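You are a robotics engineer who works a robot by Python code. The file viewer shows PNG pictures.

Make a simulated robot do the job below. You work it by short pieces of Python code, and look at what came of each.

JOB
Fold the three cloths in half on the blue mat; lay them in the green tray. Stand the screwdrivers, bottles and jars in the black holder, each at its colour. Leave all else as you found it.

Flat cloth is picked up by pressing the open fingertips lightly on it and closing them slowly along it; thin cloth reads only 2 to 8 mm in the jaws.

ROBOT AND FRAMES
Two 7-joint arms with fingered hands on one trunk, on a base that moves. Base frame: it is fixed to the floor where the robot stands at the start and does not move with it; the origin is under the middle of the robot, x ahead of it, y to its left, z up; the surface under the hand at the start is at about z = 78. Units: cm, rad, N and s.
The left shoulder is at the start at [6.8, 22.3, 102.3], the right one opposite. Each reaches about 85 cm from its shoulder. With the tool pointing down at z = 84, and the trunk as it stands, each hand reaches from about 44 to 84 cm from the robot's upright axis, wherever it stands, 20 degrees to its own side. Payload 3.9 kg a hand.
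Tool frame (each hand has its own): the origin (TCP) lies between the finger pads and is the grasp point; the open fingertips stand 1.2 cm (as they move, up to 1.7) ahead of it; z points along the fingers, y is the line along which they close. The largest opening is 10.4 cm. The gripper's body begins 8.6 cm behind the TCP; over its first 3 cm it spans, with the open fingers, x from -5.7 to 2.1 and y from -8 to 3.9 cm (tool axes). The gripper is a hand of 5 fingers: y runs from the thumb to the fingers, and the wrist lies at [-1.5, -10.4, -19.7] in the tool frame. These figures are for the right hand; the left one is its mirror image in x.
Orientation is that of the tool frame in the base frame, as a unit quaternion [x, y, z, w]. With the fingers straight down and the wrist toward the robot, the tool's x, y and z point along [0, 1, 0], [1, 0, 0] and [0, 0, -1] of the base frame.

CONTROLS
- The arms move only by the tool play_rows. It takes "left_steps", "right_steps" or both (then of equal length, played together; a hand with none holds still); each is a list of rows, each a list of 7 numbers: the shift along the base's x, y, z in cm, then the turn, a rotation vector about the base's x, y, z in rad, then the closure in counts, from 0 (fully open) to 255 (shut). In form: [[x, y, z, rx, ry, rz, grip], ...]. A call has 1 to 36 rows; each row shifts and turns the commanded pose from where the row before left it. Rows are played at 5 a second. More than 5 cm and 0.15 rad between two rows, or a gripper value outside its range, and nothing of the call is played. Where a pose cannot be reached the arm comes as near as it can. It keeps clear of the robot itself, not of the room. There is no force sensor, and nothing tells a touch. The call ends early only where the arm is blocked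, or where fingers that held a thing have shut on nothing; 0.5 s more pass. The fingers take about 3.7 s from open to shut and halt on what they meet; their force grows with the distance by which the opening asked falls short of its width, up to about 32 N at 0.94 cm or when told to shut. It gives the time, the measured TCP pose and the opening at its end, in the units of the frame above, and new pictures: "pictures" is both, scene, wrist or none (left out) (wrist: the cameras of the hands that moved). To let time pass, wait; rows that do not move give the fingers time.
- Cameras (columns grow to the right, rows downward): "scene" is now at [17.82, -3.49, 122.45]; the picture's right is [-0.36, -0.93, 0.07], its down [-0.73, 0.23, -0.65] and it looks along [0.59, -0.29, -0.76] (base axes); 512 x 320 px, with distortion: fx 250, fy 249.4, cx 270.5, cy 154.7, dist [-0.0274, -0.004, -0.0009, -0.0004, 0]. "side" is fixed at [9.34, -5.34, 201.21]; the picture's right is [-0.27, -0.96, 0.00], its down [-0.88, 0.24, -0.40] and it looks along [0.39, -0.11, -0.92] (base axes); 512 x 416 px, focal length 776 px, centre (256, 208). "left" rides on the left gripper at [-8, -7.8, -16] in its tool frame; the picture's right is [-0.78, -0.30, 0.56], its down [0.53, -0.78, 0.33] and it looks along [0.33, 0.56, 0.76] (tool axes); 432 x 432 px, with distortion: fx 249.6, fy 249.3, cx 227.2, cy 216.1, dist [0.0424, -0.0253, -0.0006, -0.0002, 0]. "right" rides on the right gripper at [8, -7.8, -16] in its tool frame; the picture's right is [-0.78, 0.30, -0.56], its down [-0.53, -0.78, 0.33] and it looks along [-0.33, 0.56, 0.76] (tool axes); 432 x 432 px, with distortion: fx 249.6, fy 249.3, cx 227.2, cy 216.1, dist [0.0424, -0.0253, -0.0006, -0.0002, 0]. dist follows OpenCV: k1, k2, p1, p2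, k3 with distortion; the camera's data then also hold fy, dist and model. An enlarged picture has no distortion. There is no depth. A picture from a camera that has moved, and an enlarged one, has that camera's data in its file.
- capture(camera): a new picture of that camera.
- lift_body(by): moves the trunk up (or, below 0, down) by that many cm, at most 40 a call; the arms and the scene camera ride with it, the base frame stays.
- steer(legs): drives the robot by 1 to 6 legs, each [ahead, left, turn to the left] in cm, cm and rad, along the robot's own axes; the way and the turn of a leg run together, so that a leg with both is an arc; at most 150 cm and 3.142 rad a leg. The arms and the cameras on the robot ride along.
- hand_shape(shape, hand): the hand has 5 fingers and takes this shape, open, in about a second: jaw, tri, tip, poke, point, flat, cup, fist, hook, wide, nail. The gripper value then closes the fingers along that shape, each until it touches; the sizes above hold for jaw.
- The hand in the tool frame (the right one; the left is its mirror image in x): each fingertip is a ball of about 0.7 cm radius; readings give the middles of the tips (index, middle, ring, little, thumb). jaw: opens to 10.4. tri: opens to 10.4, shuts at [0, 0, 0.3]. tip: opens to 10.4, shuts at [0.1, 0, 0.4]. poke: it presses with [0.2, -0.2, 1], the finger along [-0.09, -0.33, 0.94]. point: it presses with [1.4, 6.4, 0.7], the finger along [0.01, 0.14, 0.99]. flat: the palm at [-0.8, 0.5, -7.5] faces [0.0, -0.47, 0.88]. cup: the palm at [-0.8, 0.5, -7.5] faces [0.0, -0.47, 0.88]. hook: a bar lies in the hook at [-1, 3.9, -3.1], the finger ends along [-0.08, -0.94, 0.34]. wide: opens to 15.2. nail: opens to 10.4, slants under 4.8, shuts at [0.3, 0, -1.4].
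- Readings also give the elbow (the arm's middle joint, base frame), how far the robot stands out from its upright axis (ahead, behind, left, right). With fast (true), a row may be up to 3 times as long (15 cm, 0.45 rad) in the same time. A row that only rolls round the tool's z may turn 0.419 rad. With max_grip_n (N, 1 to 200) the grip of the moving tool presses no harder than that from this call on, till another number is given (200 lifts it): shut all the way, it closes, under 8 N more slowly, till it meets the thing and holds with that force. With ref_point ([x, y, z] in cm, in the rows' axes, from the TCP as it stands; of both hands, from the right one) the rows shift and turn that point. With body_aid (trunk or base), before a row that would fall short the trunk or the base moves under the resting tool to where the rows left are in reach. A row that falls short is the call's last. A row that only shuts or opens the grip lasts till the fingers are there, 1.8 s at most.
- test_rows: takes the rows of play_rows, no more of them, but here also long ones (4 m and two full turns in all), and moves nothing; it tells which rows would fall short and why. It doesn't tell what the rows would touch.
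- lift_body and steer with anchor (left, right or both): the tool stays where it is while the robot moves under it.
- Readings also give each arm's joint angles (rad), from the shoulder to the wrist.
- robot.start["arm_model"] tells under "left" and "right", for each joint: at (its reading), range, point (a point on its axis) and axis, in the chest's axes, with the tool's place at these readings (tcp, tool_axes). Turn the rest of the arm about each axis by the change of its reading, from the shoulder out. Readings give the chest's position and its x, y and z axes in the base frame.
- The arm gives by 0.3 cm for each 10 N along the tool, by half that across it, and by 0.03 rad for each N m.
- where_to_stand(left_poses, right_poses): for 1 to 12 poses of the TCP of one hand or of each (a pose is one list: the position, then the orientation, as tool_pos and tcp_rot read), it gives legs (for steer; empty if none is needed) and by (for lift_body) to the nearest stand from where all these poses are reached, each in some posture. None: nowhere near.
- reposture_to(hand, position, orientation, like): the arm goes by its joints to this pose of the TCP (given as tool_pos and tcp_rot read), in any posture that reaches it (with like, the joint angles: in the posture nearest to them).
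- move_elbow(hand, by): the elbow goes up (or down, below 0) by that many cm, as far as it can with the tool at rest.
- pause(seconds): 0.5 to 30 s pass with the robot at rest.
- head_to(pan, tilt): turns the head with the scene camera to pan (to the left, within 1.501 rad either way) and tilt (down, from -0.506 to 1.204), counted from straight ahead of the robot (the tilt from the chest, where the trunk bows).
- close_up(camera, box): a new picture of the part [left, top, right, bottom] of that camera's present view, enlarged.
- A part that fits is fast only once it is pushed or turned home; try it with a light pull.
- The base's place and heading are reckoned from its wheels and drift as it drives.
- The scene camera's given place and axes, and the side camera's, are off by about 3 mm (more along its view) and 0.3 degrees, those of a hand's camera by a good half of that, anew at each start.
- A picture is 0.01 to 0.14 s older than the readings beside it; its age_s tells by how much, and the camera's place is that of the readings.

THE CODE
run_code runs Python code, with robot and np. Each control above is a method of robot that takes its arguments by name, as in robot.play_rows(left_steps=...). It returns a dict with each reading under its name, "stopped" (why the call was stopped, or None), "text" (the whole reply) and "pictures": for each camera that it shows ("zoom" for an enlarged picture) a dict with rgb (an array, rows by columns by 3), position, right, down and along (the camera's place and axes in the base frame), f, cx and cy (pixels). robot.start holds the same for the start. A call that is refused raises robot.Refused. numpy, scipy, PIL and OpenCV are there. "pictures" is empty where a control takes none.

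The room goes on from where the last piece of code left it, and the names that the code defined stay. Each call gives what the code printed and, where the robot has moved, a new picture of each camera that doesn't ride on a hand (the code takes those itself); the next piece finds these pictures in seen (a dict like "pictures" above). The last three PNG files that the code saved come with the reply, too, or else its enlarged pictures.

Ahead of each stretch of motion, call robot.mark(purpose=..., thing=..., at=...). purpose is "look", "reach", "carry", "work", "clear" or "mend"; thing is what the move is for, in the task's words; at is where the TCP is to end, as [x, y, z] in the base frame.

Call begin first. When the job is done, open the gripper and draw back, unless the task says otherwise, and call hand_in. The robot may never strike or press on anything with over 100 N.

Request:
begin()

```text
The code runs in /workdir/runs/start0.
clock: 0.0
left_tool_pos: [54.88, 0.53, 101.6]
left_tcp_rot: [0.707, 0.707, -0.001, -0.001]
left_width: 10.36
left_shape: jaw
left_fingertips: [[-0.64, 5.84, 0.28], [1.14, 5.98, 0.31], [2.76, 6.0, -0.01], [4.29, 5.73, -2.0], [-0.02, -5.96, 0.18]]
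left_joint angles: [2.058, 0.295, -1.321, 1.607, 1.225, -1.714, 1.244]
left_elbow: [37.3, 30.0, 111.7]
right_tool_pos: [37.36, -28.13, 101.89]
right_tcp_rot: [0.707, 0.707, -0.001, -0.001]
right_width: 10.36
right_shape: jaw
right_fingertips: [[0.58, 5.83, 0.38], [-1.13, 5.87, 0.42], [-2.8, 5.88, 0.02], [-4.34, 5.68, -1.93], [0.02, -5.94, 0.19]]
right_joint angles: [0.449, 2.124, 0.33, 2.325, 1.874, -1.141, 0.89]
right_elbow: [4.4, -49.8, 120.0]
trunk travel left (down, up): [-15.1, 24.0]
robot x, y, heading: [-0.07, -0.11, -0.007]
stands out: [62.0, 43.0, 37.0, 58.0]
chest position: [3.07, -0.14, 103.07]
chest axes: [[0.9786, 0.0003, -0.2055], [0.0, 1.0, 0.0014], [0.2055, -0.0013, 0.9786]]
head pan, tilt: [-0.375, 0.668]
at 0 s; pictures: scene, side
```

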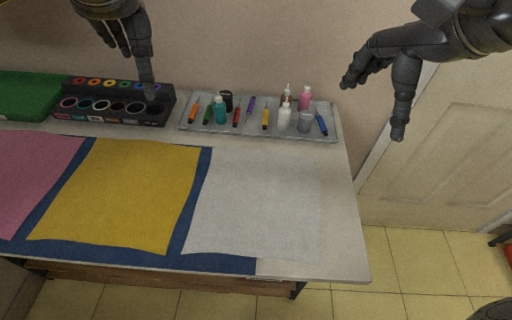

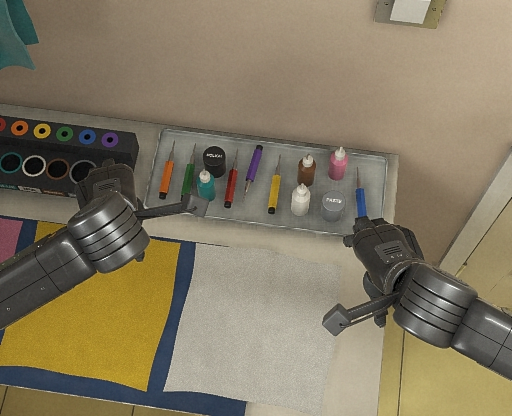

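```python
import json
s=robot.start
for k,v in s.items():
    if k=='pictures':
        for c,p in v.items():
            print(c,{a:(b if a!='rgb' else b.shape) for a,b in p.items()})
    else: print(k,v)
print([a for a in dir(robot) if not a.startswith('_')])
```

```text
stopped None
text clock: 0.0
left_tool_pos: [54.88, 0.53, 101.6]
left_tcp_rot: [0.707, 0.707, -0.001, -0.001]
left_width: 10.36
left_shape: jaw
left_fingertips: [[-0.64, 5.84, 0.28], [1.14, 5.98, 0.31], [2.76, 6.0, -0.01], [4.29, 5.73, -2.0], [-0.02, -5.96, 0.18]]
left_joint angles: [2.058, 0.295, -1.321, 1.607, 1.225, -1.714, 1.244]
left_elbow: [37.3, 30.0, 111.7]
right_tool_pos: [37.36, -28.13, 101.89]
right_tcp_rot: [0.707, 0.707, -0.001, -0.001]
right_width: 10.36
right_shape: jaw
right_fingertips: [[0.58, 5.83, 0.38], [-1.13, 5.87, 0.42], [-2.8, 5.88, 0.02], [-4.34, 5.68, -1.93], [0.02, -5.94, 0.19]]
right_joint angles: [0.449, 2.124, 0.33, 2.325, 1.874, -1.141, 0.89]
right_elbow: [4.4, -49.8, 120.0]
trunk travel left (down, up): [-15.1, 24.0]
robot x, y, heading: [-0.07, -0.11, -0.007]
stands out: [62.0, 43.0, 37.0, 58.0]
chest position: [3.07, -0.14, 103.07]
chest axes: [[0.9786, 0.0003, -0.2055], [0.0, 1.0, 0.0014], [0.2055, -0.0013, 0.9786]]
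head pan, tilt: [-0.375, 0.668]
clock 0.0
left_tool_pos [54.88, 0.53, 101.6]
left_tcp_rot [0.707, 0.707, -0.001, -0.001]
left_width 10.36
left_shape jaw
left_fingertips [[-0.64, 5.84, 0.28], [1.14, 5.98, 0.31], [2.76, 6.0, -0.01], [4.29, 5.73, -2.0], [-0.02, -5.96, 0.18]]
left_joint angles [2.058, 0.295, -1.321, 1.607, 1.225, -1.714, 1.244]
left_elbow [37.3, 30.0, 111.7]
right_tool_pos [37.36, -28.13, 101.89]
right_tcp_rot [0.707, 0.707, -0.001, -0.001]
right_width 10.36
right_shape jaw
right_fingertips [[0.58, 5.83, 0.38], [-1.13, 5.87, 0.42], [-2.8, 5.88, 0.02], [-4.34, 5.68, -1.93], [0.02, -5.94, 0.19]]
right_joint angles [0.449, 2.124, 0.33, 2.325, 1.874, -1.141, 0.89]
right_elbow [4.4, -49.8, 120.0]
trunk travel left (down, up) [-15.1, 24.0]
robot x, y, heading [-0.07, -0.11, -0.007]
stands out [62.0, 43.0, 37.0, 58.0]
chest position [3.07, -0.14, 103.07]
chest axes [[0.9786, 0.0003, -0.2055], [0.0, 1.0, 0.0014], [0.2055, -0.0013, 0.9786]]
head pan, tilt [-0.375, 0.668]
scene {'position': array([ 17.82,  -3.49, 122.45]), 'right': array([-0.3587, -0.9305,  0.0741]), 'down': array([-0.7261,  0.2283, -0.6486]), 'along': array([ 0.5867, -0.2865, -0.7575]), 'f': 250.0, 'cx': 270.5, 'cy': 154.7, 'fy': 249.4, 'dist': array([-0.0274, -0.004 , -0.0009, -0.0004,  0.    ]), 'model': 'radial', 'age_s': 0.032, 'rgb': (320, 512, 3)}
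right {'position': array([ 29.68, -20.11, 118.02]), 'right': array([ 0.2975, -0.7766,  0.5553]), 'down': array([-0.7773, -0.5348, -0.3315]), 'along': array([ 0.5545, -0.333 , -0.7627]), 'f': 249.6, 'cx': 227.2, 'cy': 216.1, 'fy': 249.3, 'dist': array([ 0.0424, -0.0253, -0.0006, -0.0002,  0.    ]), 'model': 'radial', 'age_s': 0.048, 'rgb': (432, 432, 3)}
left {'position': array([ 47.15,  -7.5 , 117.57]), 'right': array([-0.296 , -0.7756, -0.5575]), 'down': array([-0.7778,  0.5345, -0.3304]), 'along': array([ 0.5543,  0.3359, -0.7615]), 'f': 249.6, 'cx': 227.2, 'cy': 216.1, 'fy': 249.3, 'dist': array([ 0.0424, -0.0253, -0.0006, -0.0002,  0.    ]), 'model': 'radial', 'age_s': 0.028, 'rgb': (432, 432, 3)}
side {'position': array([  9.34,  -5.34, 201.21]), 'right': array([-0.2654, -0.9641,  0.    ]), 'down': array([-0.8821,  0.2428, -0.4036]), 'along': array([ 0.3891, -0.1071, -0.915 ]), 'f': 776.3, 'cx': 256.0, 'cy': 208.0, 'age_s': 0.028, 'rgb': (416, 512, 3)}
arm_model {'left': {'at': [2.05792, 0.29566, -1.32104, 1.60797, 1.22487, -1.71409, 1.24425], 'range': [[-1.15192, 2.96706], [-0.40143, 2.56563], [-2.56563, 2.56563], [0.03491, 2.51327], [-2.86234, 2.86234], [-2.00713, 2.00713], [-3.00197, 3.00197]], 'point': [[3.85, 15.49, 0.02], [3.85, 22.44, 0.01], [12.15, 25.31, 4.42], [31.79, 30.15, 15.41], [34.47, 21.6, 19.57], [36.56, 2.34, 26.47], [40.7, 2.33, 22.85]], 'axis': [[-0.0003, -1.0, 0.0013], [-0.4693, 0.0013, 0.883], [-0.8448, -0.2917, -0.4486], [0.5183, -0.2377, -0.8215], [-0.1015, 0.9367, -0.3351], [-0.6231, -0.3225, -0.7126], [-0.7531, 0.0013, 0.6579]], 'slides': [False, False, False, False, False, False, False], 'tcp': [50.84, 0.8, 9.31], 'tool_axes': [[-0.0002, 1.0, -0.0022], [0.9786, 0.0006, 0.2055], [0.2055, -0.0022, -0.9786]]}, 'right': {'at': [0.44855, 2.12441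, 0.32917, 2.3253, 1.87413, -1.14127, 0.88977], 'range': [[-1.15192, 2.96706], [-0.40143, 2.56563], [-2.56563, 2.56563], [0.03491, 2.51327], [-2.86234, 2.86234], [-2.00713, 2.00713], [-3.00197, 3.00197]], 'point': [[3.84, -15.22, 0.06], [3.84, -22.17, 0.07], [1.59, -30.52, 4.73], [-2.2, -49.67, 16.93], [5.15, -43.84, 20.03], [19.35, -29.31, 23.22], [23.5, -29.32, 19.6]], 'axis': [[-0.0003, -1.0, 0.0013], [-0.9005, -0.0003, -0.435], [-0.2289, -0.8499, 0.4745], [-0.641, 0.4985, 0.5836], [0.6906, 0.7064, 0.1551], [0.5112, -0.6284, 0.5863], [0.7528, -0.0018, -0.6583]], 'slides': [False, False, False, False, False, False, False], 'tcp': [33.62, -27.86, 6.05], 'tool_axes': [[0.0004, 1.0, -0.0023], [0.9787, 0.0001, 0.2051], [0.2051, -0.0023, -0.9787]]}}
['Refused', 'start']
at 0 s; pictures: none, as the robot has not moved
```

```python
from PIL import Image
import cv2
from scipy.spatial.transform import Rotation as R
def save(p,name,scale=1):
    im=Image.fromarray(p['rgb'] if isinstance(p,dict) else p)
    if scale!=1: im=im.resize((int(im.width*scale),int(im.height*scale)),Image.LANCZOS)
    im.save(name)
def ray(p,u,v):
    fx=p['f']; fy=p.get('fy',fx)
    if p.get('dist') is not None and np.any(p['dist']):
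        K=np.array([[fx,0,p['cx']],[0,fy,p['cy']],[0,0,1.]])
        x,y=cv2.undistortPoints(np.array([[[u,v]]],float),K,np.array(p['dist'],float))[0,0]
    else:
        x=(u-p['cx'])/fx; y=(v-p['cy'])/fy
    d=np.array(p['along'])+x*np.array(p['right'])+y*np.array(p['down'])
    return np.array(p['position'],float),d/np.linalg.norm(d)
def onz(p,u,v,z):
    o,d=ray(p,u,v); return o+d*(z-o[2])/d[2]
def proj(p,P):
    P=np.atleast_2d(np.array(P,float))-np.array(p['position'])
    c=np.stack([P@np.array(p['right']),P@np.array(p['down']),P@np.array(p['along'])],1)
    fx=p['f']; fy=p.get('fy',fx)
    x=c[:,0]/c[:,2]; y=c[:,1]/c[:,2]
    if p.get('dist') is not None:
        k1,k2,p1,p2,k3=p['dist']; r2=x*x+y*y
        g=1+k1*r2+k2*r2*r2+k3*r2**3
        x,y=x*g+2*p1*x*y+p2*(r2+2*x*x), y*g+p1*(r2+2*y*y)+2*p2*x*y
    return np.stack([x*fx+p['cx'],y*fy+p['cy']],1)
def tri(*obs):
    A=np.zeros((3,3));b=np.zeros(3);rs=[]
    for p,u,v in obs:
        o,d=ray(p,u,v);M=np.eye(3)-np.outer(d,d);A+=M;b+=M@o;rs.append((o,d))
    X=np.linalg.solve(A,b)
    return X,[float(np.linalg.norm(np.cross(X-o,d))) for o,d in rs]
def zoom(cam,box,name=None):
    z=robot.close_up(camera=cam,box=list(box))['pictures']['zoom']
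    if name: save(z,name)
    return z
np.set_printoptions(precision=2,suppress=True,linewidth=160)
S0=robot.start['pictures']
z1=zoom('side',[140,115,280,235],'a.png')
z2=zoom('side',[260,125,400,245],'b.png')
z3=zoom('side',[0,95,150,215],'c.png')
print({a:(b if a!='rgb' else b.shape) for a,b in z1.items()})
```

```text
{'position': array([  9.34,  -5.34, 201.21]), 'right': array([-0.27, -0.96,  0.  ]), 'down': array([-0.88,  0.24, -0.4 ]), 'along': array([ 0.39, -0.11, -0.92]), 'f': 2691.1, 'cx': 415.5, 'cy': 322.4, 'age_s': 0.028, 'rgb': (416, 512, 3)}
at 0 s; pictures: a.png, b.png, c.png
```

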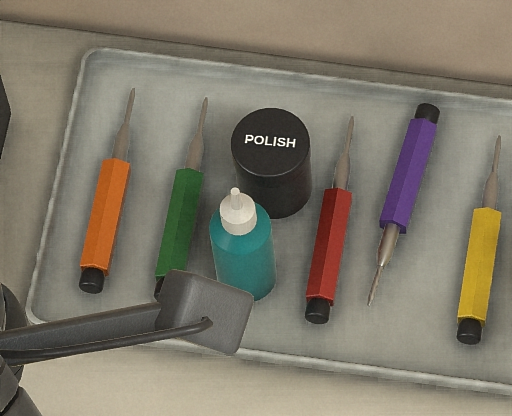

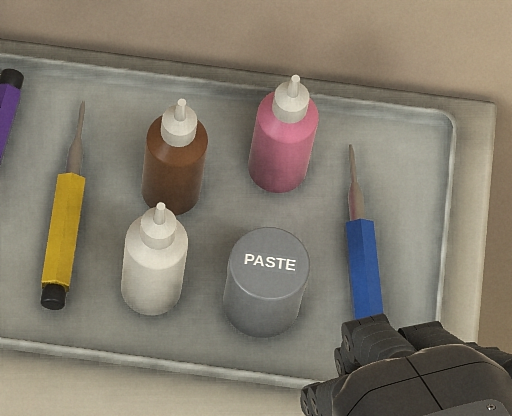

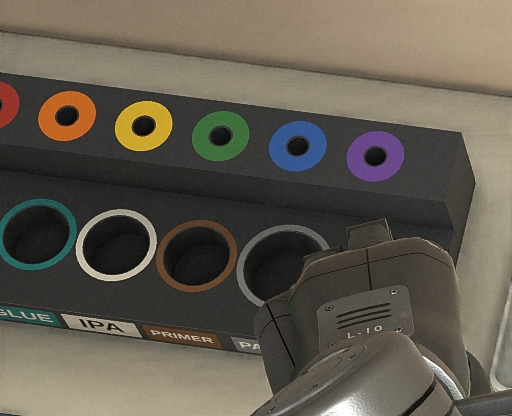

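```python
save(S0['left'],'a.png',2);save(S0['right'],'b.png',2)
z4=zoom('scene',[40,55,200,145],'c.png')
```

```text
at 0 s; pictures: a.png, b.png, c.png
```

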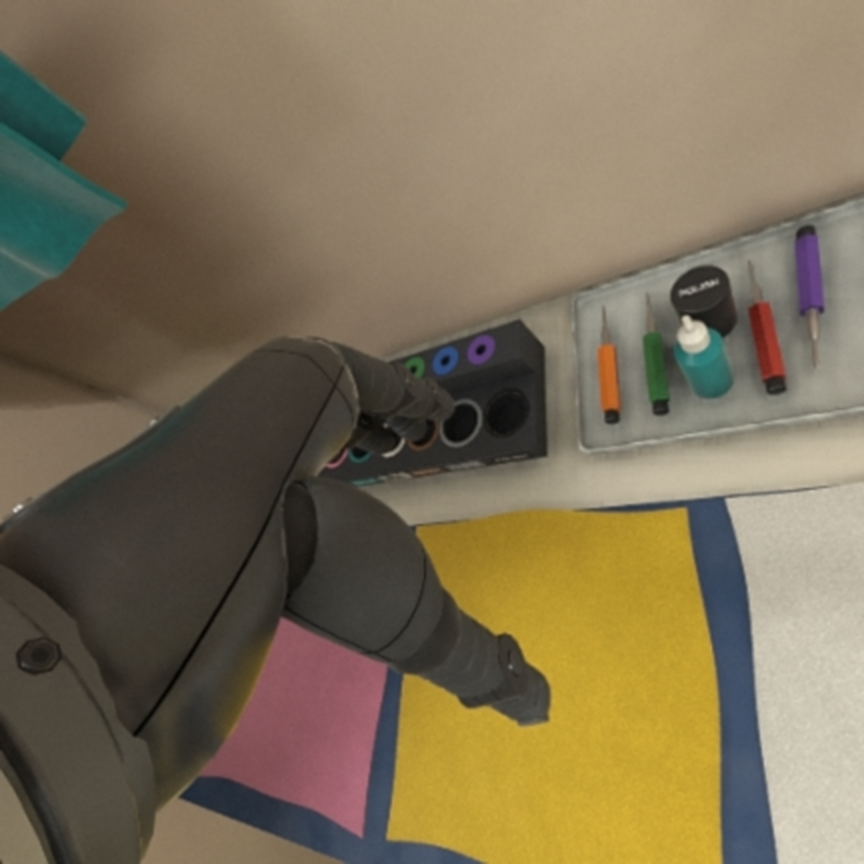

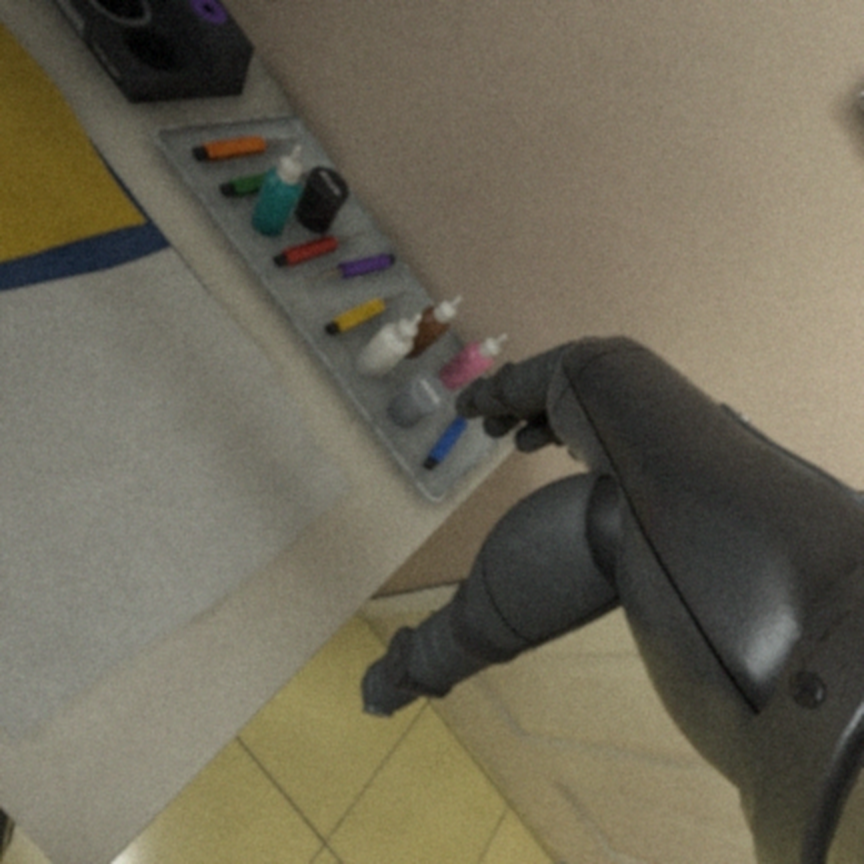

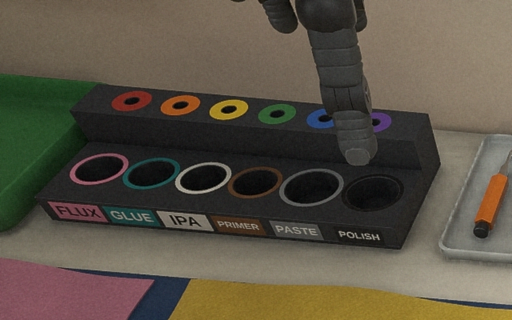

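```python
sc=S0['scene'];sd=S0['side'];lf=S0['left'];rt=S0['right']
save(sc,'a.png',3);save(sd,'b.png',2.5)
for n,(u,v) in dict(yTL=(97,138),yTR=(201,147),yBR=(165,254),yBL=(26,239),wTL=(212,147),wTR=(322,160),wBR=(326,262),wBL=(181,254),pTR=(86,137),pBR=(10,240),tabBR=(371,282),tabTR=(337,101),matBR=(256,275),tabBL=(0,254)).items():
    print(n,onz(sc,u,v,78))
for n,(u,v) in dict(yTL=(38,222),yTR=(181,243),yBR=(147,390),wTL=(196,243),wBL=(164,391),matBR=(247,402)).items():
    print(n,onz(sd,u,v,78))
```

```text
yTL [69.36 16.99 78.  ]
yTR [59.39 -5.51 78.  ]
yBR [36.75  5.06 78.  ]
yBL [46.94 27.44 78.  ]
wTL [58.64 -7.94 78.  ]
wTR [ 47.05 -31.33  78.  ]
wBR [ 26.14 -20.7   78.  ]
wBL [35.87  2.52 78.  ]
pTR [70.45 19.41 78.  ]
pBR [47.57 30.04 78.  ]
tabBR [ 20.51 -26.39  78.  ]
tabTR [ 65.99 -46.93  78.  ]
matBR [28.32 -8.49 78.  ]
tabBL [45.33 31.11 78.  ]
yTL [69.15 17.11 78.  ]
yTR [58.85 -5.74 78.  ]
yBR [36.13  5.06 78.  ]
wTL [58.17 -8.2  78.  ]
wBL [35.27  2.51 78.  ]
matBR [30.17 -9.61 78.  ]
at 0 s; pictures: a.png, b.png
```

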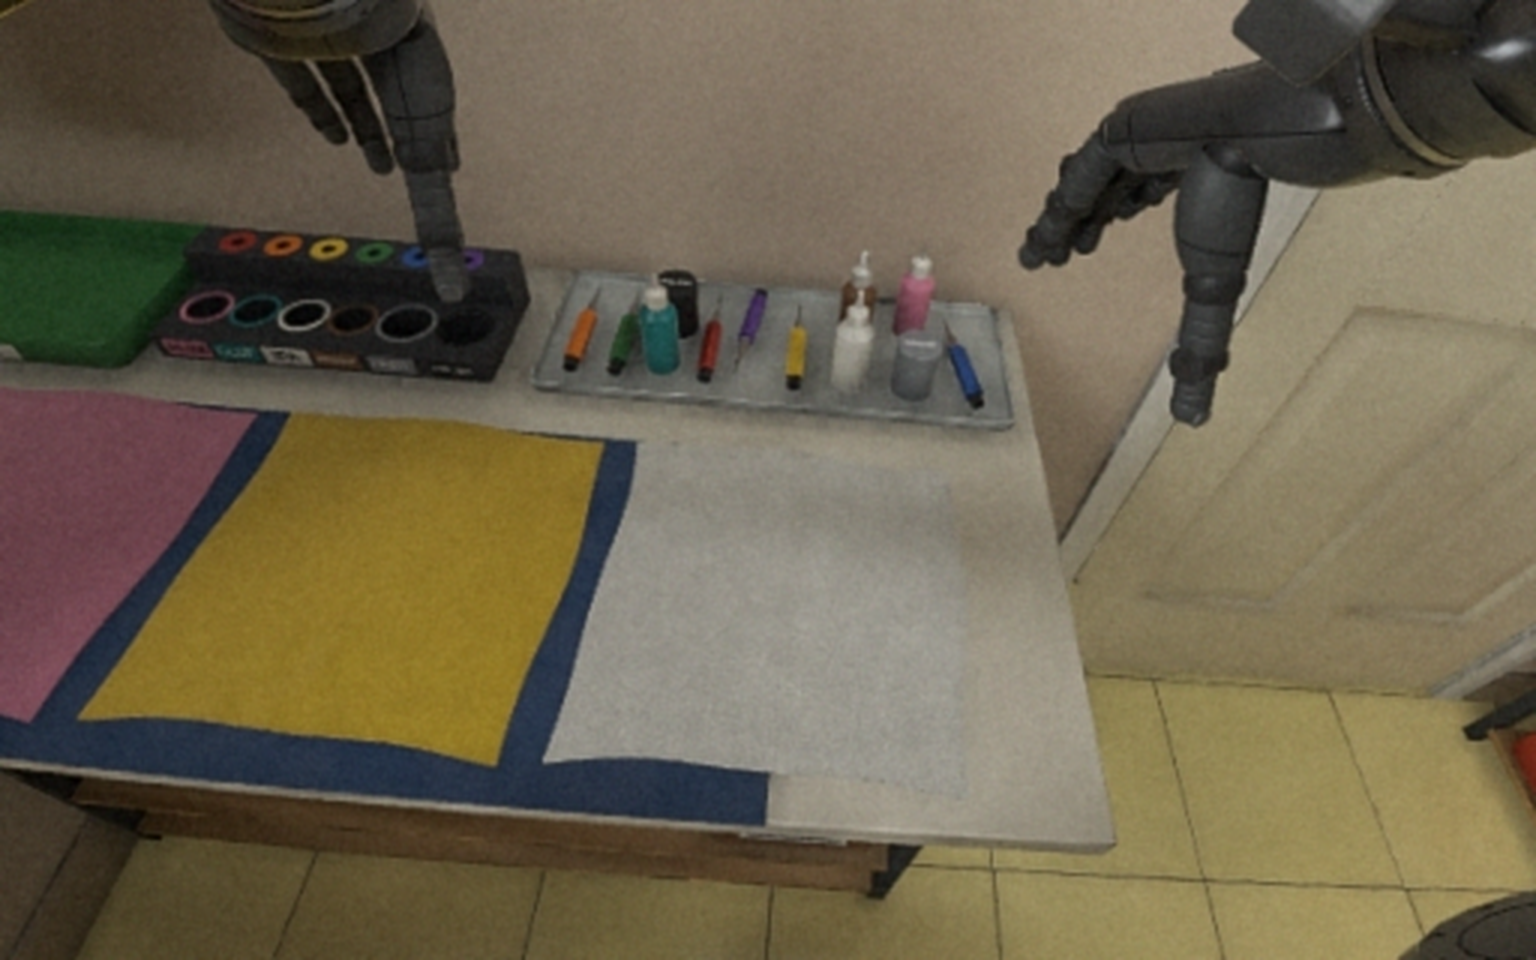

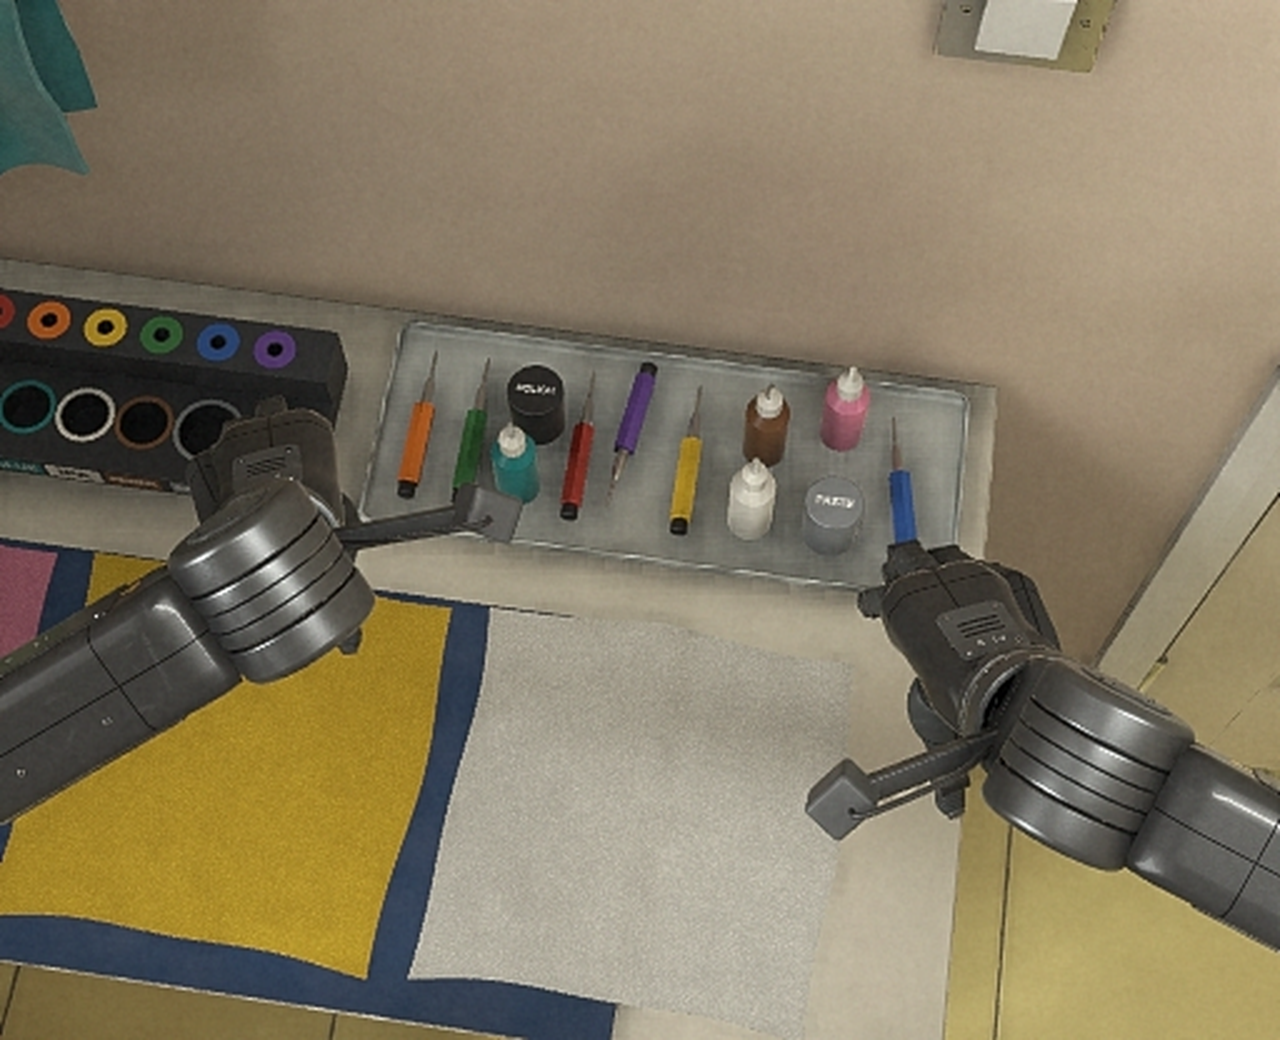

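```python
robot.mark(purpose="look",thing="green tray and pink cloth",at=[54.88,0.53,101.6])
r=robot.head_to(pan=0.6,tilt=0.668)
print(r['text'])
sc2=r['pictures']['scene']; save(sc2,'a.png',3)
```

```text
clock: 1.6
left_tool_pos: [54.85, 0.51, 101.59]
left_tcp_rot: [0.707, 0.707, 0.0, -0.001]
left_width: 10.36
left_shape: jaw
left_fingertips: [[-0.64, 5.84, 0.28], [1.14, 5.98, 0.31], [2.76, 6.0, -0.01], [4.29, 5.73, -2.0], [-0.02, -5.96, 0.18]]
left_joint angles: [2.058, 0.295, -1.321, 1.607, 1.225, -1.716, 1.244]
left_elbow: [37.4, 30.0, 111.7]
right_tool_pos: [37.41, -28.11, 101.86]
right_tcp_rot: [0.707, 0.707, -0.001, -0.002]
right_width: 10.36
right_shape: jaw
right_fingertips: [[0.58, 5.83, 0.38], [-1.13, 5.87, 0.42], [-2.8, 5.88, 0.02], [-4.34, 5.68, -1.93], [0.02, -5.94, 0.19]]
right_joint angles: [0.445, 2.126, 0.33, 2.325, 1.874, -1.14, 0.89]
right_elbow: [4.4, -49.8, 120.1]
trunk travel left (down, up): [-15.1, 24.0]
robot x, y, heading: [-0.07, -0.11, -0.007]
stands out: [62.0, 43.0, 37.0, 58.0]
chest position: [3.07, -0.14, 103.07]
chest axes: [[0.9786, 0.0003, -0.2055], [0.0, 1.0, 0.0013], [0.2055, -0.0013, 0.9786]]
head pan, tilt: [0.6, 0.668]
at 2 s; pictures: scene, side, a.png
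```

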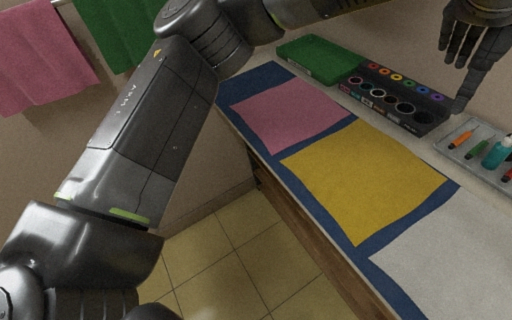

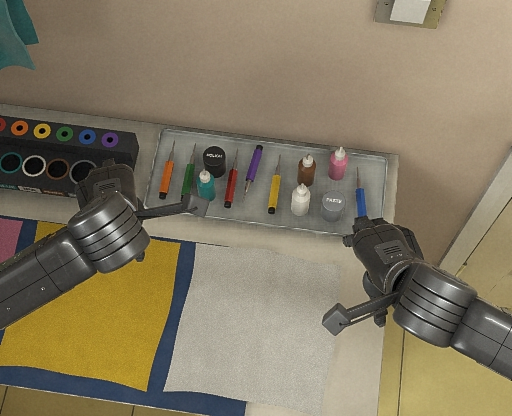

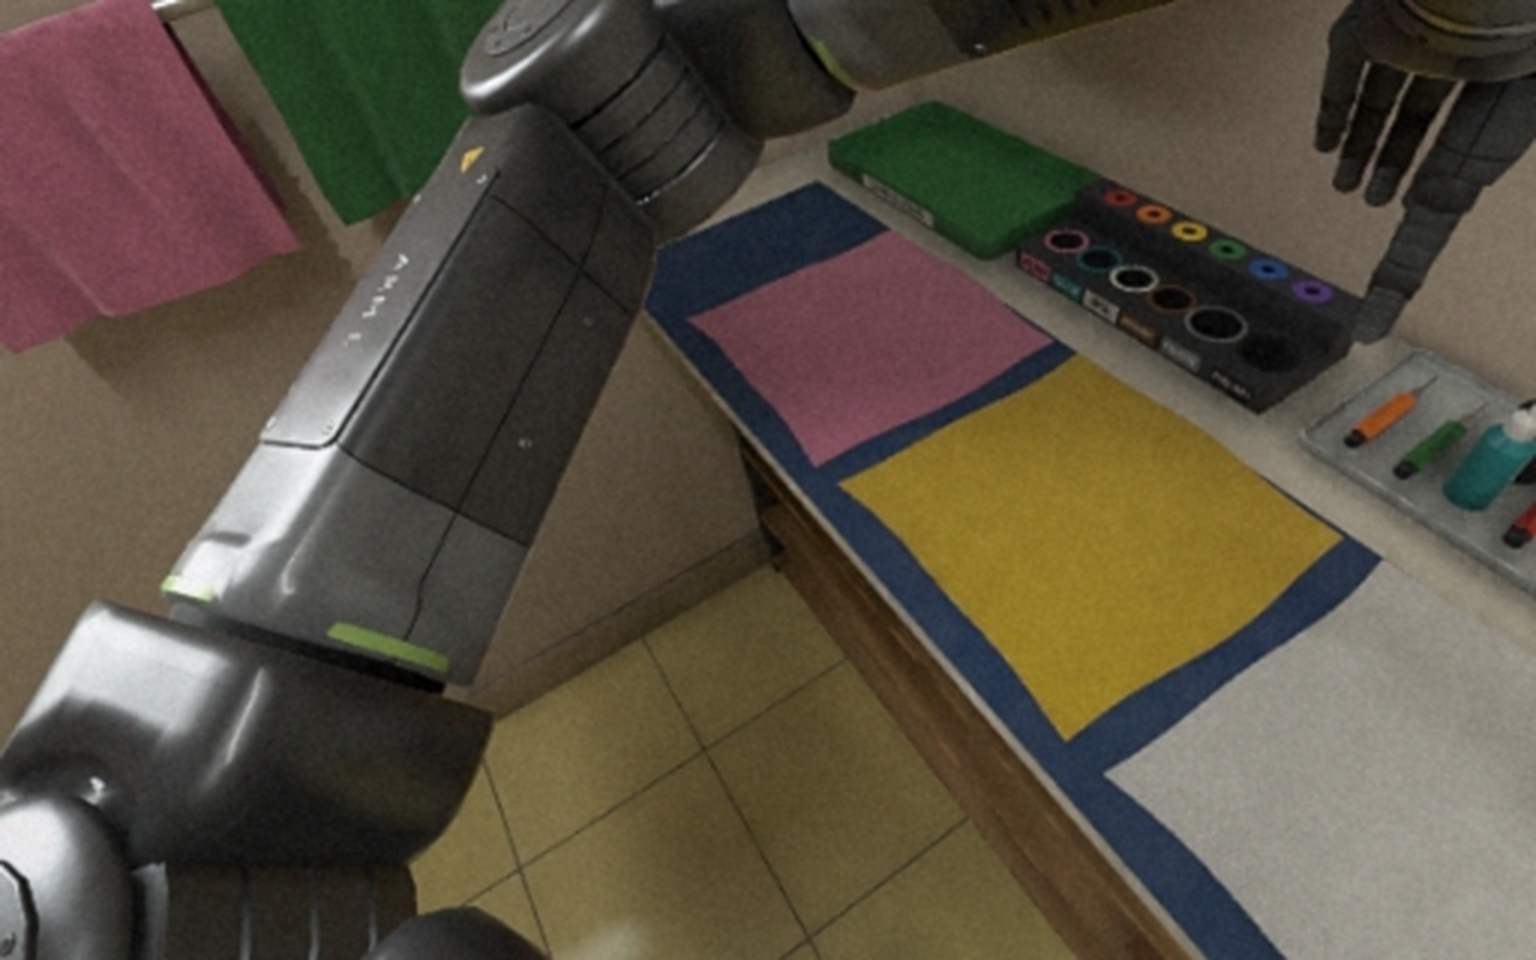

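```python
TH=np.radians(-23.5)
def mkT(th): return np.array([[np.cos(th),-np.sin(th),0],[np.sin(th),np.cos(th),0],[0,0,1]])
RT=mkT(TH)   # table -> base
def T2B(P): return np.array(P,float)@RT.T
def B2T(P): return np.array(P,float)@RT
def topview(p,z=78,X=(20,90),Y=(-30,110),s=10,grid=True,off=(0,0,0)):
    xs=np.arange(X[1],X[0],-1/s); ys=np.arange(Y[1],Y[0],-1/s)
    XX,YY=np.meshgrid(xs,ys,indexing='ij')
    P=T2B(np.stack([XX.ravel(),YY.ravel(),np.full(XX.size,z)],1))+np.array(off)
    uv=proj(p,P).reshape(len(xs),len(ys),2).astype(np.float32)
    dep=((P-p['position'])@p['along']).reshape(XX.shape)
    ang=dep/np.linalg.norm(P-p['position'],axis=1).reshape(XX.shape)
    im=cv2.remap(p['rgb'],uv[...,0],uv[...,1],cv2.INTER_CUBIC)
    im[ang<0.5]=0
    im=np.ascontiguousarray(im)
    if grid:
        st=10 if s<=12 else (5 if s<=25 else 1)
        ov=im.copy()
        for x in range(int(np.ceil(X[0]/st)*st),int(X[1])+1,st):
            r_=int(round((X[1]-x)*s)); cv2.line(ov,(0,r_),(im.shape[1],r_),(0,255,255),1); cv2.putText(im,str(x),(2,r_-2),0,0.45,(255,255,0),1);cv2.putText(ov,str(x),(2,r_-2),0,0.45,(255,255,0),1)
        for y in range(int(np.ceil(Y[0]/st)*st),int(Y[1])+1,st):
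            c_=int(round((Y[1]-y)*s)); cv2.line(ov,(c_,0),(c_,im.shape[0]),(0,255,255),1); cv2.putText(im,str(y),(c_+2,12),0,0.45,(255,255,0),1);cv2.putText(ov,str(y),(c_+2,12),0,0.45,(255,255,0),1)
        im=cv2.addWeighted(im,0.65,ov,0.35,0)
    return im
save(topview(sc2),'a.png');save(topview(sc),'b.png');save(topview(sd),'c.png')
for n,(u,v) in dict(wall1=(495/3,717/3),wall2=(770/3,565/3)).items(): print(n,B2T(onz(sc2,u,v,0)))
```

```text
wall1 [-17.15  96.68   0.  ]
wall2 [39.95 94.75  0.  ]
at 2 s; pictures: a.png, b.png, c.png
```

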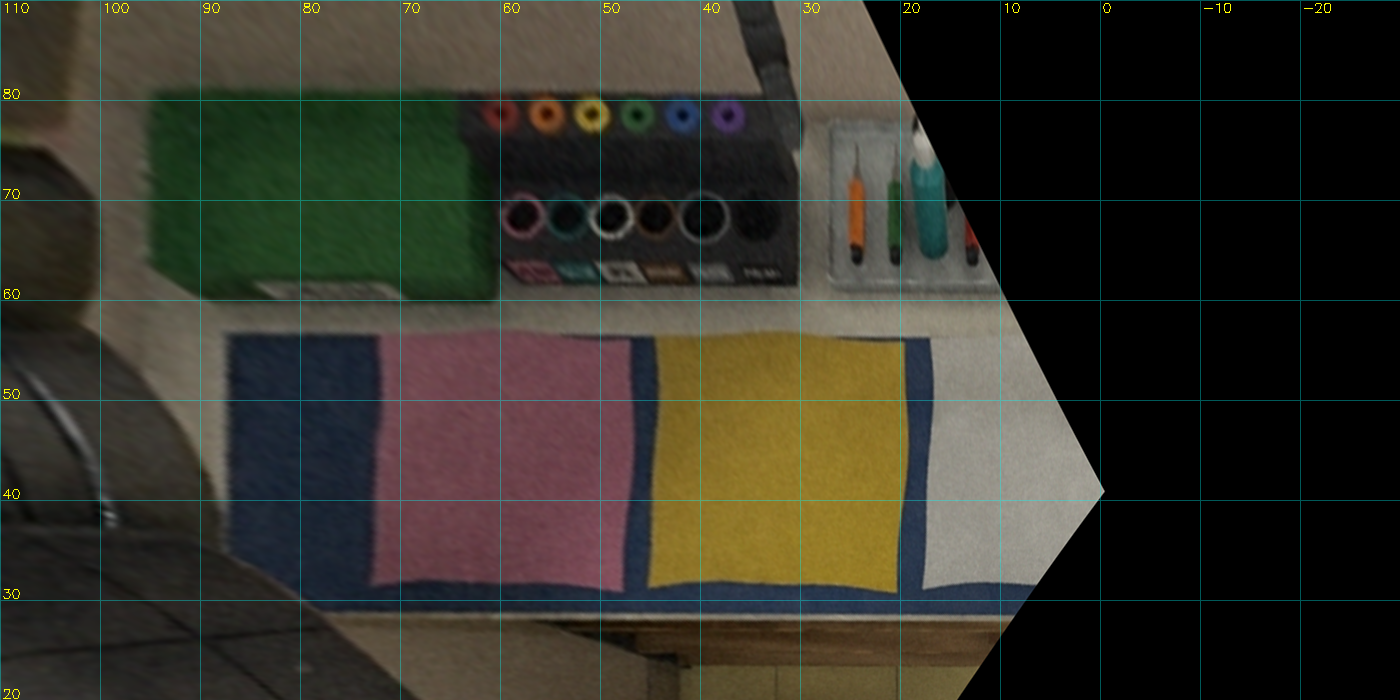

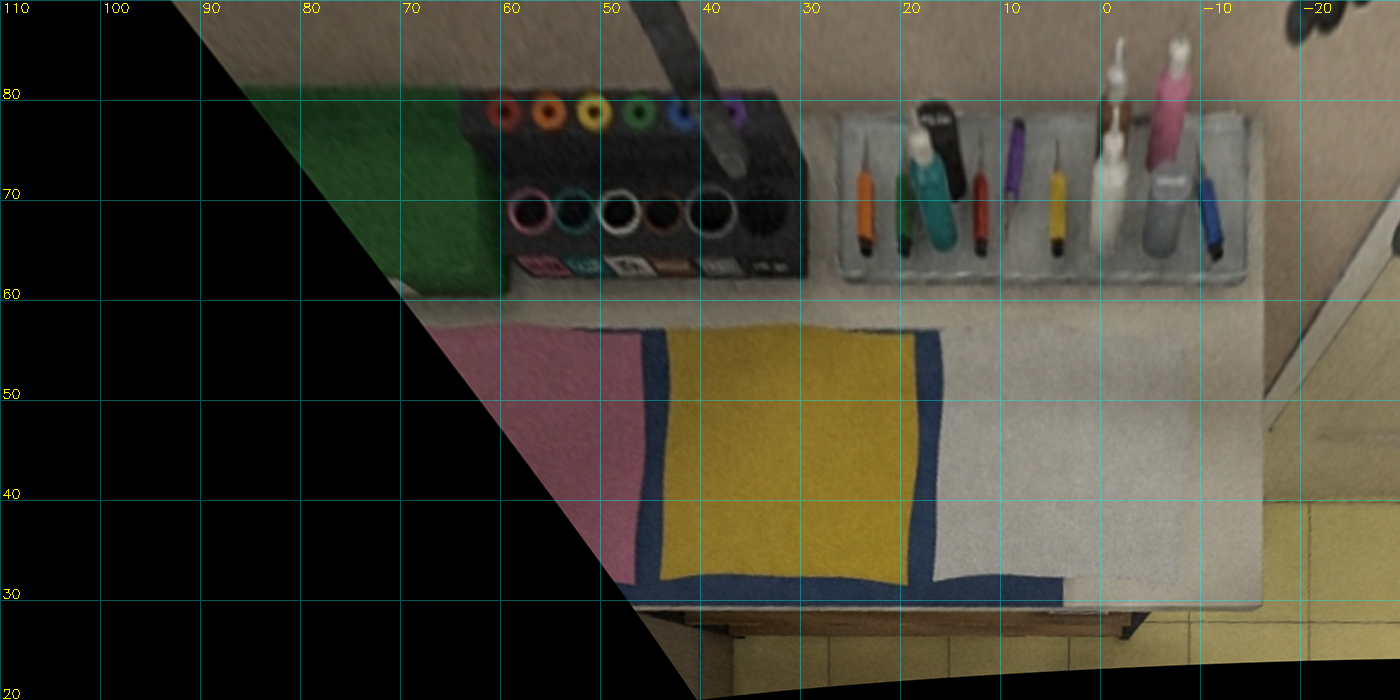

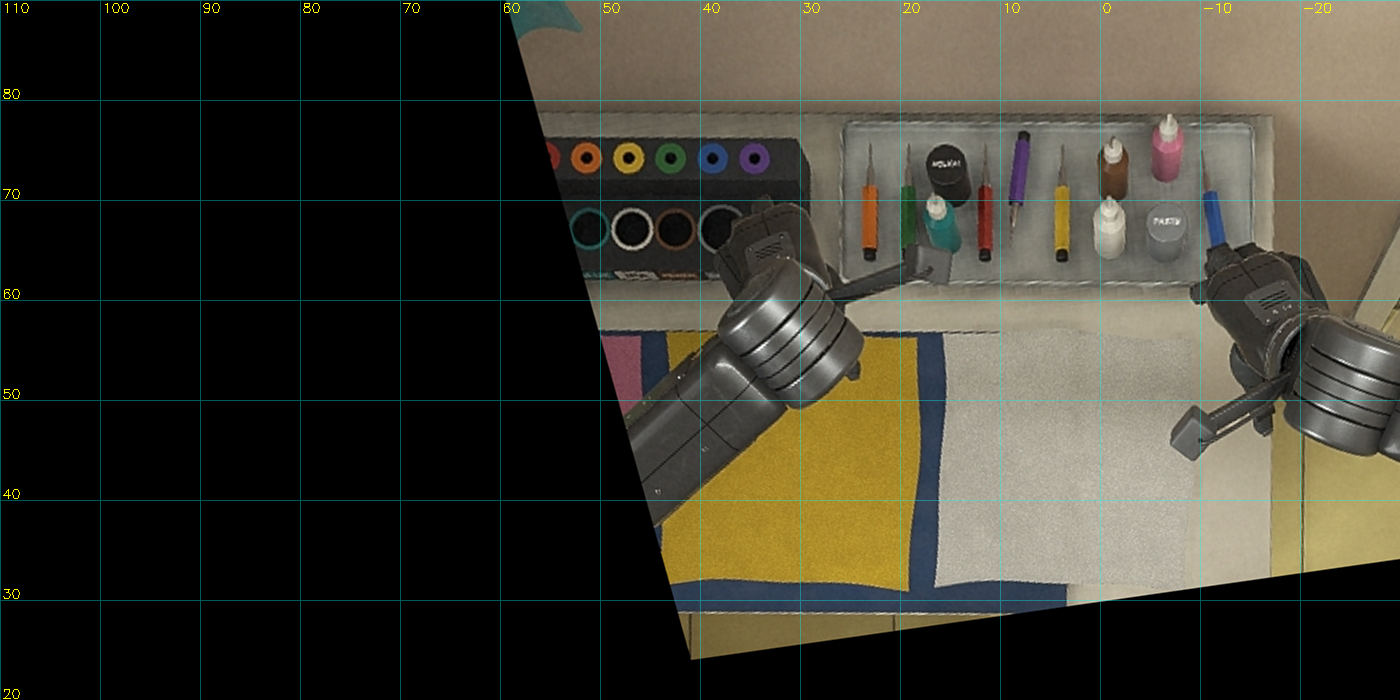

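```python
def onplaneT(p,u,v,axis,val):
    o,d=ray(p,u,v); o=B2T(o); d=B2T(d); return o+d*(val-o[axis])/d[axis]
for n,(u,v) in dict(pinkR=(300/3,248/3),pinkL=(15/3,352/3),greenL=(345/3,225/3),rail=(170/3,8/3)).items(): print(n,onplaneT(sc2,u,v,1,88))
X,e=tri((sd,86/2.5,172/2.5),(lf,125/2,207/2)); print('teal1',B2T(X),e)
X,e=tri((sd,96/2.5,106/2.5),(lf,86/2,122/2)); print('teal2',B2T(X),e)
print('leg R',B2T(onz(sc,878/3,897/3,0)),'leg L',B2T(onz(sc,150/3,835/3,0)),B2T(onz(sc2,778/3,568/3,0)))
print('back wall foot',B2T(onz(sc,1090/3,676/3,0)),B2T(onz(sc,1430/3,700/3,0)))
for u in (50,150,250,350,450): print(onz(sc,u,319,0),onz(sc2,u,319,0))
AM=robot.start['arm_model']
class Arm:
    def __init__(s,m):
        s.q0=np.array(m['at']);s.rng=np.array(m['range']);s.p=np.array(m['point']);s.a=np.array(m['axis']);s.a/=np.linalg.norm(s.a,axis=1)[:,None]
        s.t=np.array(m['tcp']);s.R0=R.from_matrix(np.array(m['tool_axes']).T).as_matrix()
    def fk(s,q):
        Rm=np.eye(3);t=np.zeros(3);P=[];A=[]
        for i in range(7):
            P.append(Rm@s.p[i]+t);A.append(Rm@s.a[i])
            a=s.a[i];th=q[i]-s.q0[i];K=np.array([[0,-a[2],a[1]],[a[2],0,-a[0]],[-a[1],a[0],0]])
            Ri=np.eye(3)+np.sin(th)*K+(1-np.cos(th))*K@K
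            t=t+Rm@(s.p[i]-Ri@s.p[i]);Rm=Rm@Ri
        return Rm@s.t+t,Rm@s.R0,np.array(P),np.array(A)
    def ik(s,p,Rt,q,it=60,qref=None,marg=0.03):
        q=np.array(q,float);lo=s.rng[:,0]+marg;hi=s.rng[:,1]-marg
        for k in range(it):
            t,Rm,P,A=s.fk(q)
            e=np.r_[(p-t)/30,R.from_matrix(Rt@Rm.T).as_rotvec()]
            if np.linalg.norm(e)<1e-4 and (qref is None or k>10): break
            J=np.vstack([np.cross(A,t-P).T/30,A.T])
            w=np.ones(7)
            for _ in range(3):
                Jw=J*w;Ji=Jw.T@np.linalg.inv(Jw@Jw.T+2e-3*np.eye(6));dq=w*(Ji@e)
                if qref is not None and k<it-10: dq+=w*((np.eye(7)-Ji@Jw)@(0.2*(qref-q)))
                bad=((q+dq<lo)&(q<=lo+1e-6))|((q+dq>hi)&(q>=hi-1e-6))
                if not bad.any(): break
                w[bad]=0
            m=np.abs(dq).max()
            if m>0.3: dq*=0.3/m
            q=np.clip(q+dq,lo,hi)
        t,Rm,P,A=s.fk(q)
        return q,np.linalg.norm(p-t),np.linalg.norm(R.from_matrix(Rt@Rm.T).as_rotvec())
ARM={h:Arm(AM[h]) for h in('left','right')}
def chest(r): return np.array(r['chest position']),np.array(r['chest axes']).T
cp,cR=chest(r)
for h in ARM:
    t,Rm,P,A=ARM[h].fk(r[h+'_joint angles']); print(h,cp+cR@t,r[h+'_tool_pos'],cp+cR@P[3],r[h+'_elbow'],cp+cR@P[5])
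print(robot.where_to_stand(left_poses=[list(T2B([44,69,79]))+list((R.from_euler('z',TH)*R.from_quat([.7071,.7071,0,0])).as_quat()),list(T2B([75,84,92]))+list((R.from_euler('z',TH)*R.from_quat([.7071,.7071,0,0])).as_quat())],right_poses=[list(T2B([44,49,79]))+list((R.from_euler('z',TH)*R.from_quat([.7071,.7071,0,0])).as_quat()),list(T2B([75,64,92]))+list((R.from_euler('z',TH)*R.from_quat([.7071,.7071,0,0])).as_quat())]))
```

```text
pinkR [ 3.15 88.   91.76]
pinkL [-20.04  88.    92.55]
greenL [ 7.49 88.   92.22]
rail [  5.08  88.   111.24]
teal1 [ 66.38  37.76 110.96] [0.19583857869847696, 0.19583857869847562]
teal2 [ 68.95  37.1  113.73] [0.14614805847950688, 0.14614805847950016]
leg R [ 40.79 -13.99   0.  ] leg L [41.41 92.68  0.  ] [40.87 93.16  0.  ]
back wall foot [ 78.23 -52.89   0.  ] [  77.55 -117.73    0.  ]
[57.84 66.6   0.  ] [-35.08 113.5   -0.  ]
[45.06 28.9   0.  ] [-6.28 71.78  0.  ]
[31.2  -9.27  0.  ] [18.64 34.1   0.  ]
[ 16.04 -49.03   0.  ] [40.99 -0.87  0.  ]
[ -0.98 -91.43   0.  ] [ 61.43 -34.2    0.  ]
left [ 54.73   0.68 101.73] [54.85, 0.51, 101.59] [ 37.35  29.98 111.66] [37.4, 30.0, 111.7] [ 44.3    2.16 121.47]
right [ 37.24 -27.98 101.99] [37.41, -28.11, 101.86] [  4.45 -49.8  120.08] [4.4, -49.8, 120.1] [ 26.84 -29.45 121.74]
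{'stopped': None, 'text': 'legs: [[30.0, 45.0, 0.0], [0.0, 0.0, -0.262]]\nby: 10.0', 'legs': [[30.0, 45.0, 0.0], [0.0, 0.0, -0.262]], 'by': 10.0, 'pictures': {}}
at 2 s; pictures: scene, side
```

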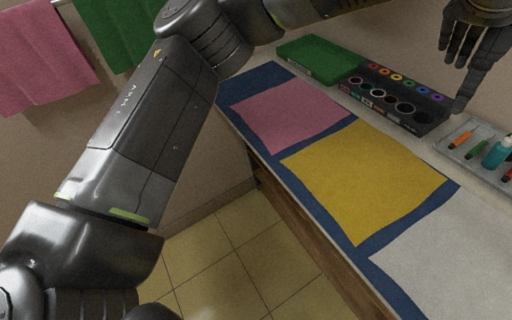

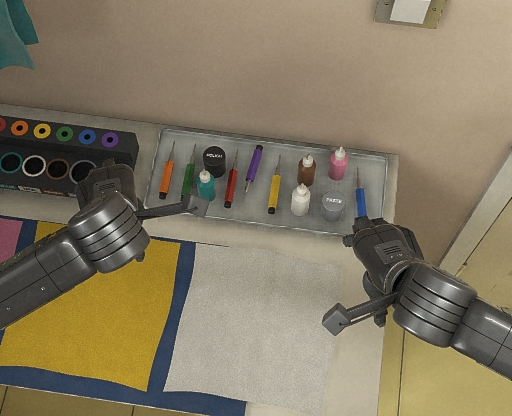

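```python
robot.mark(purpose="look",thing="what hangs over the black holder",at=[54.88,0.53,101.6])
r=robot.head_to(pan=0.2,tilt=0.1)
sc3=r['pictures']['scene']; save(sc3,'a.png',3)
z=zoom('side',[0,0,100,80],'b.png')
```

```text
at 3 s; pictures: scene, side, a.png, b.png
```

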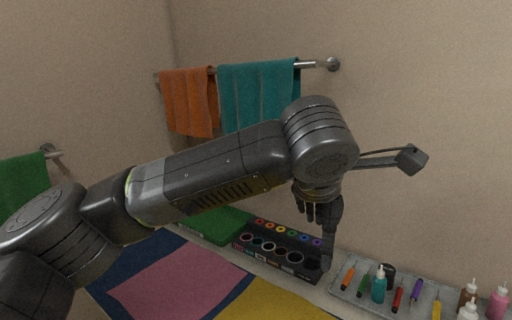

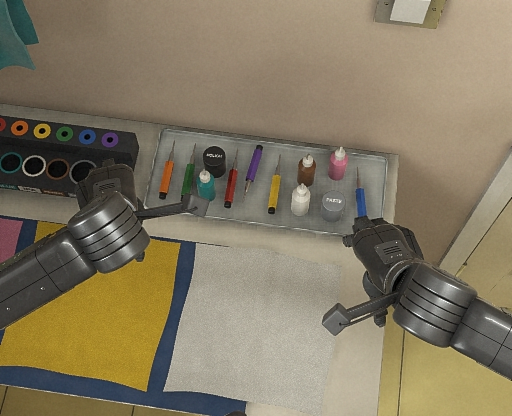

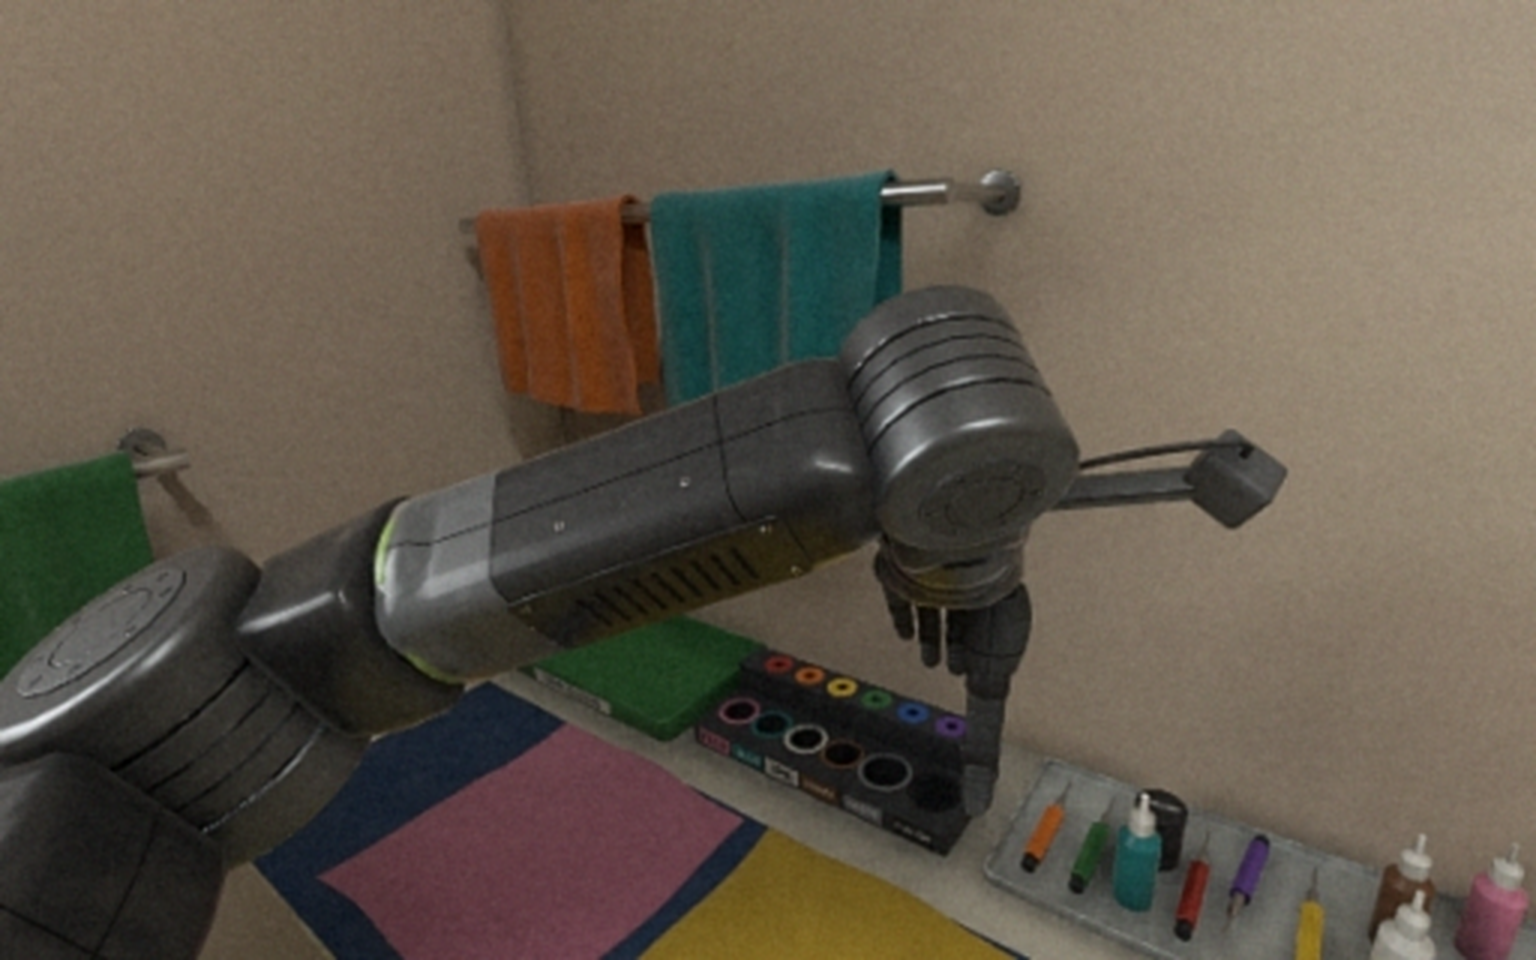

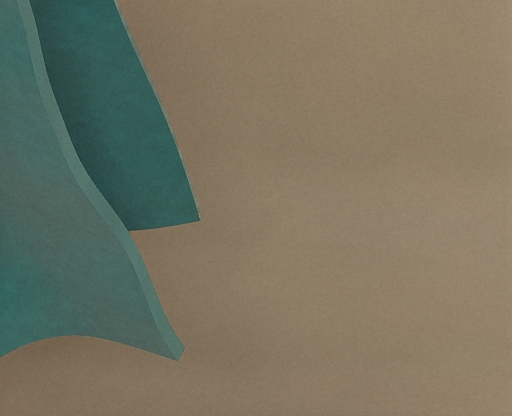

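```python
print('left rail mount',onplaneT(sc3,142/3,442/3,1,95),'back mount',onplaneT(sc3,1000/3,192/3,0,79))
for Y in (84,86,88): print(Y,onplaneT(sc3,187/3,460/3,1,Y),onplaneT(sc3,130/3,455/3,1,Y))
for u,v in ((505,392),(640,414),(462,226)): print(onplaneT(sc3,u/3,v/3,0,67))
robot.mark(purpose="look",thing="floor between base and table",at=[54.88,0.53,101.6])
r=robot.head_to(pan=0.0,tilt=1.2)
sc4=r['pictures']['scene']; save(sc4,'a.png',3)
save(topview(sc4,z=15,X=(-20,60),Y=(-60,80),s=8),'b.png')
```

```text
left rail mount [ 34.69  95.   112.68] back mount [ 79.    33.71 130.09]
84 [ 34.97  84.   112.47] [ 31.54  84.   113.81]
86 [ 35.44  86.   112.06] [ 31.91  86.   113.44]
88 [ 35.9   88.   111.65] [ 32.28  88.   113.07]
[ 67.    88.4  111.36]
[ 67.    65.67 111.03]
[ 67.    91.54 130.04]
at 5 s; pictures: scene, side, a.png, b.png
```

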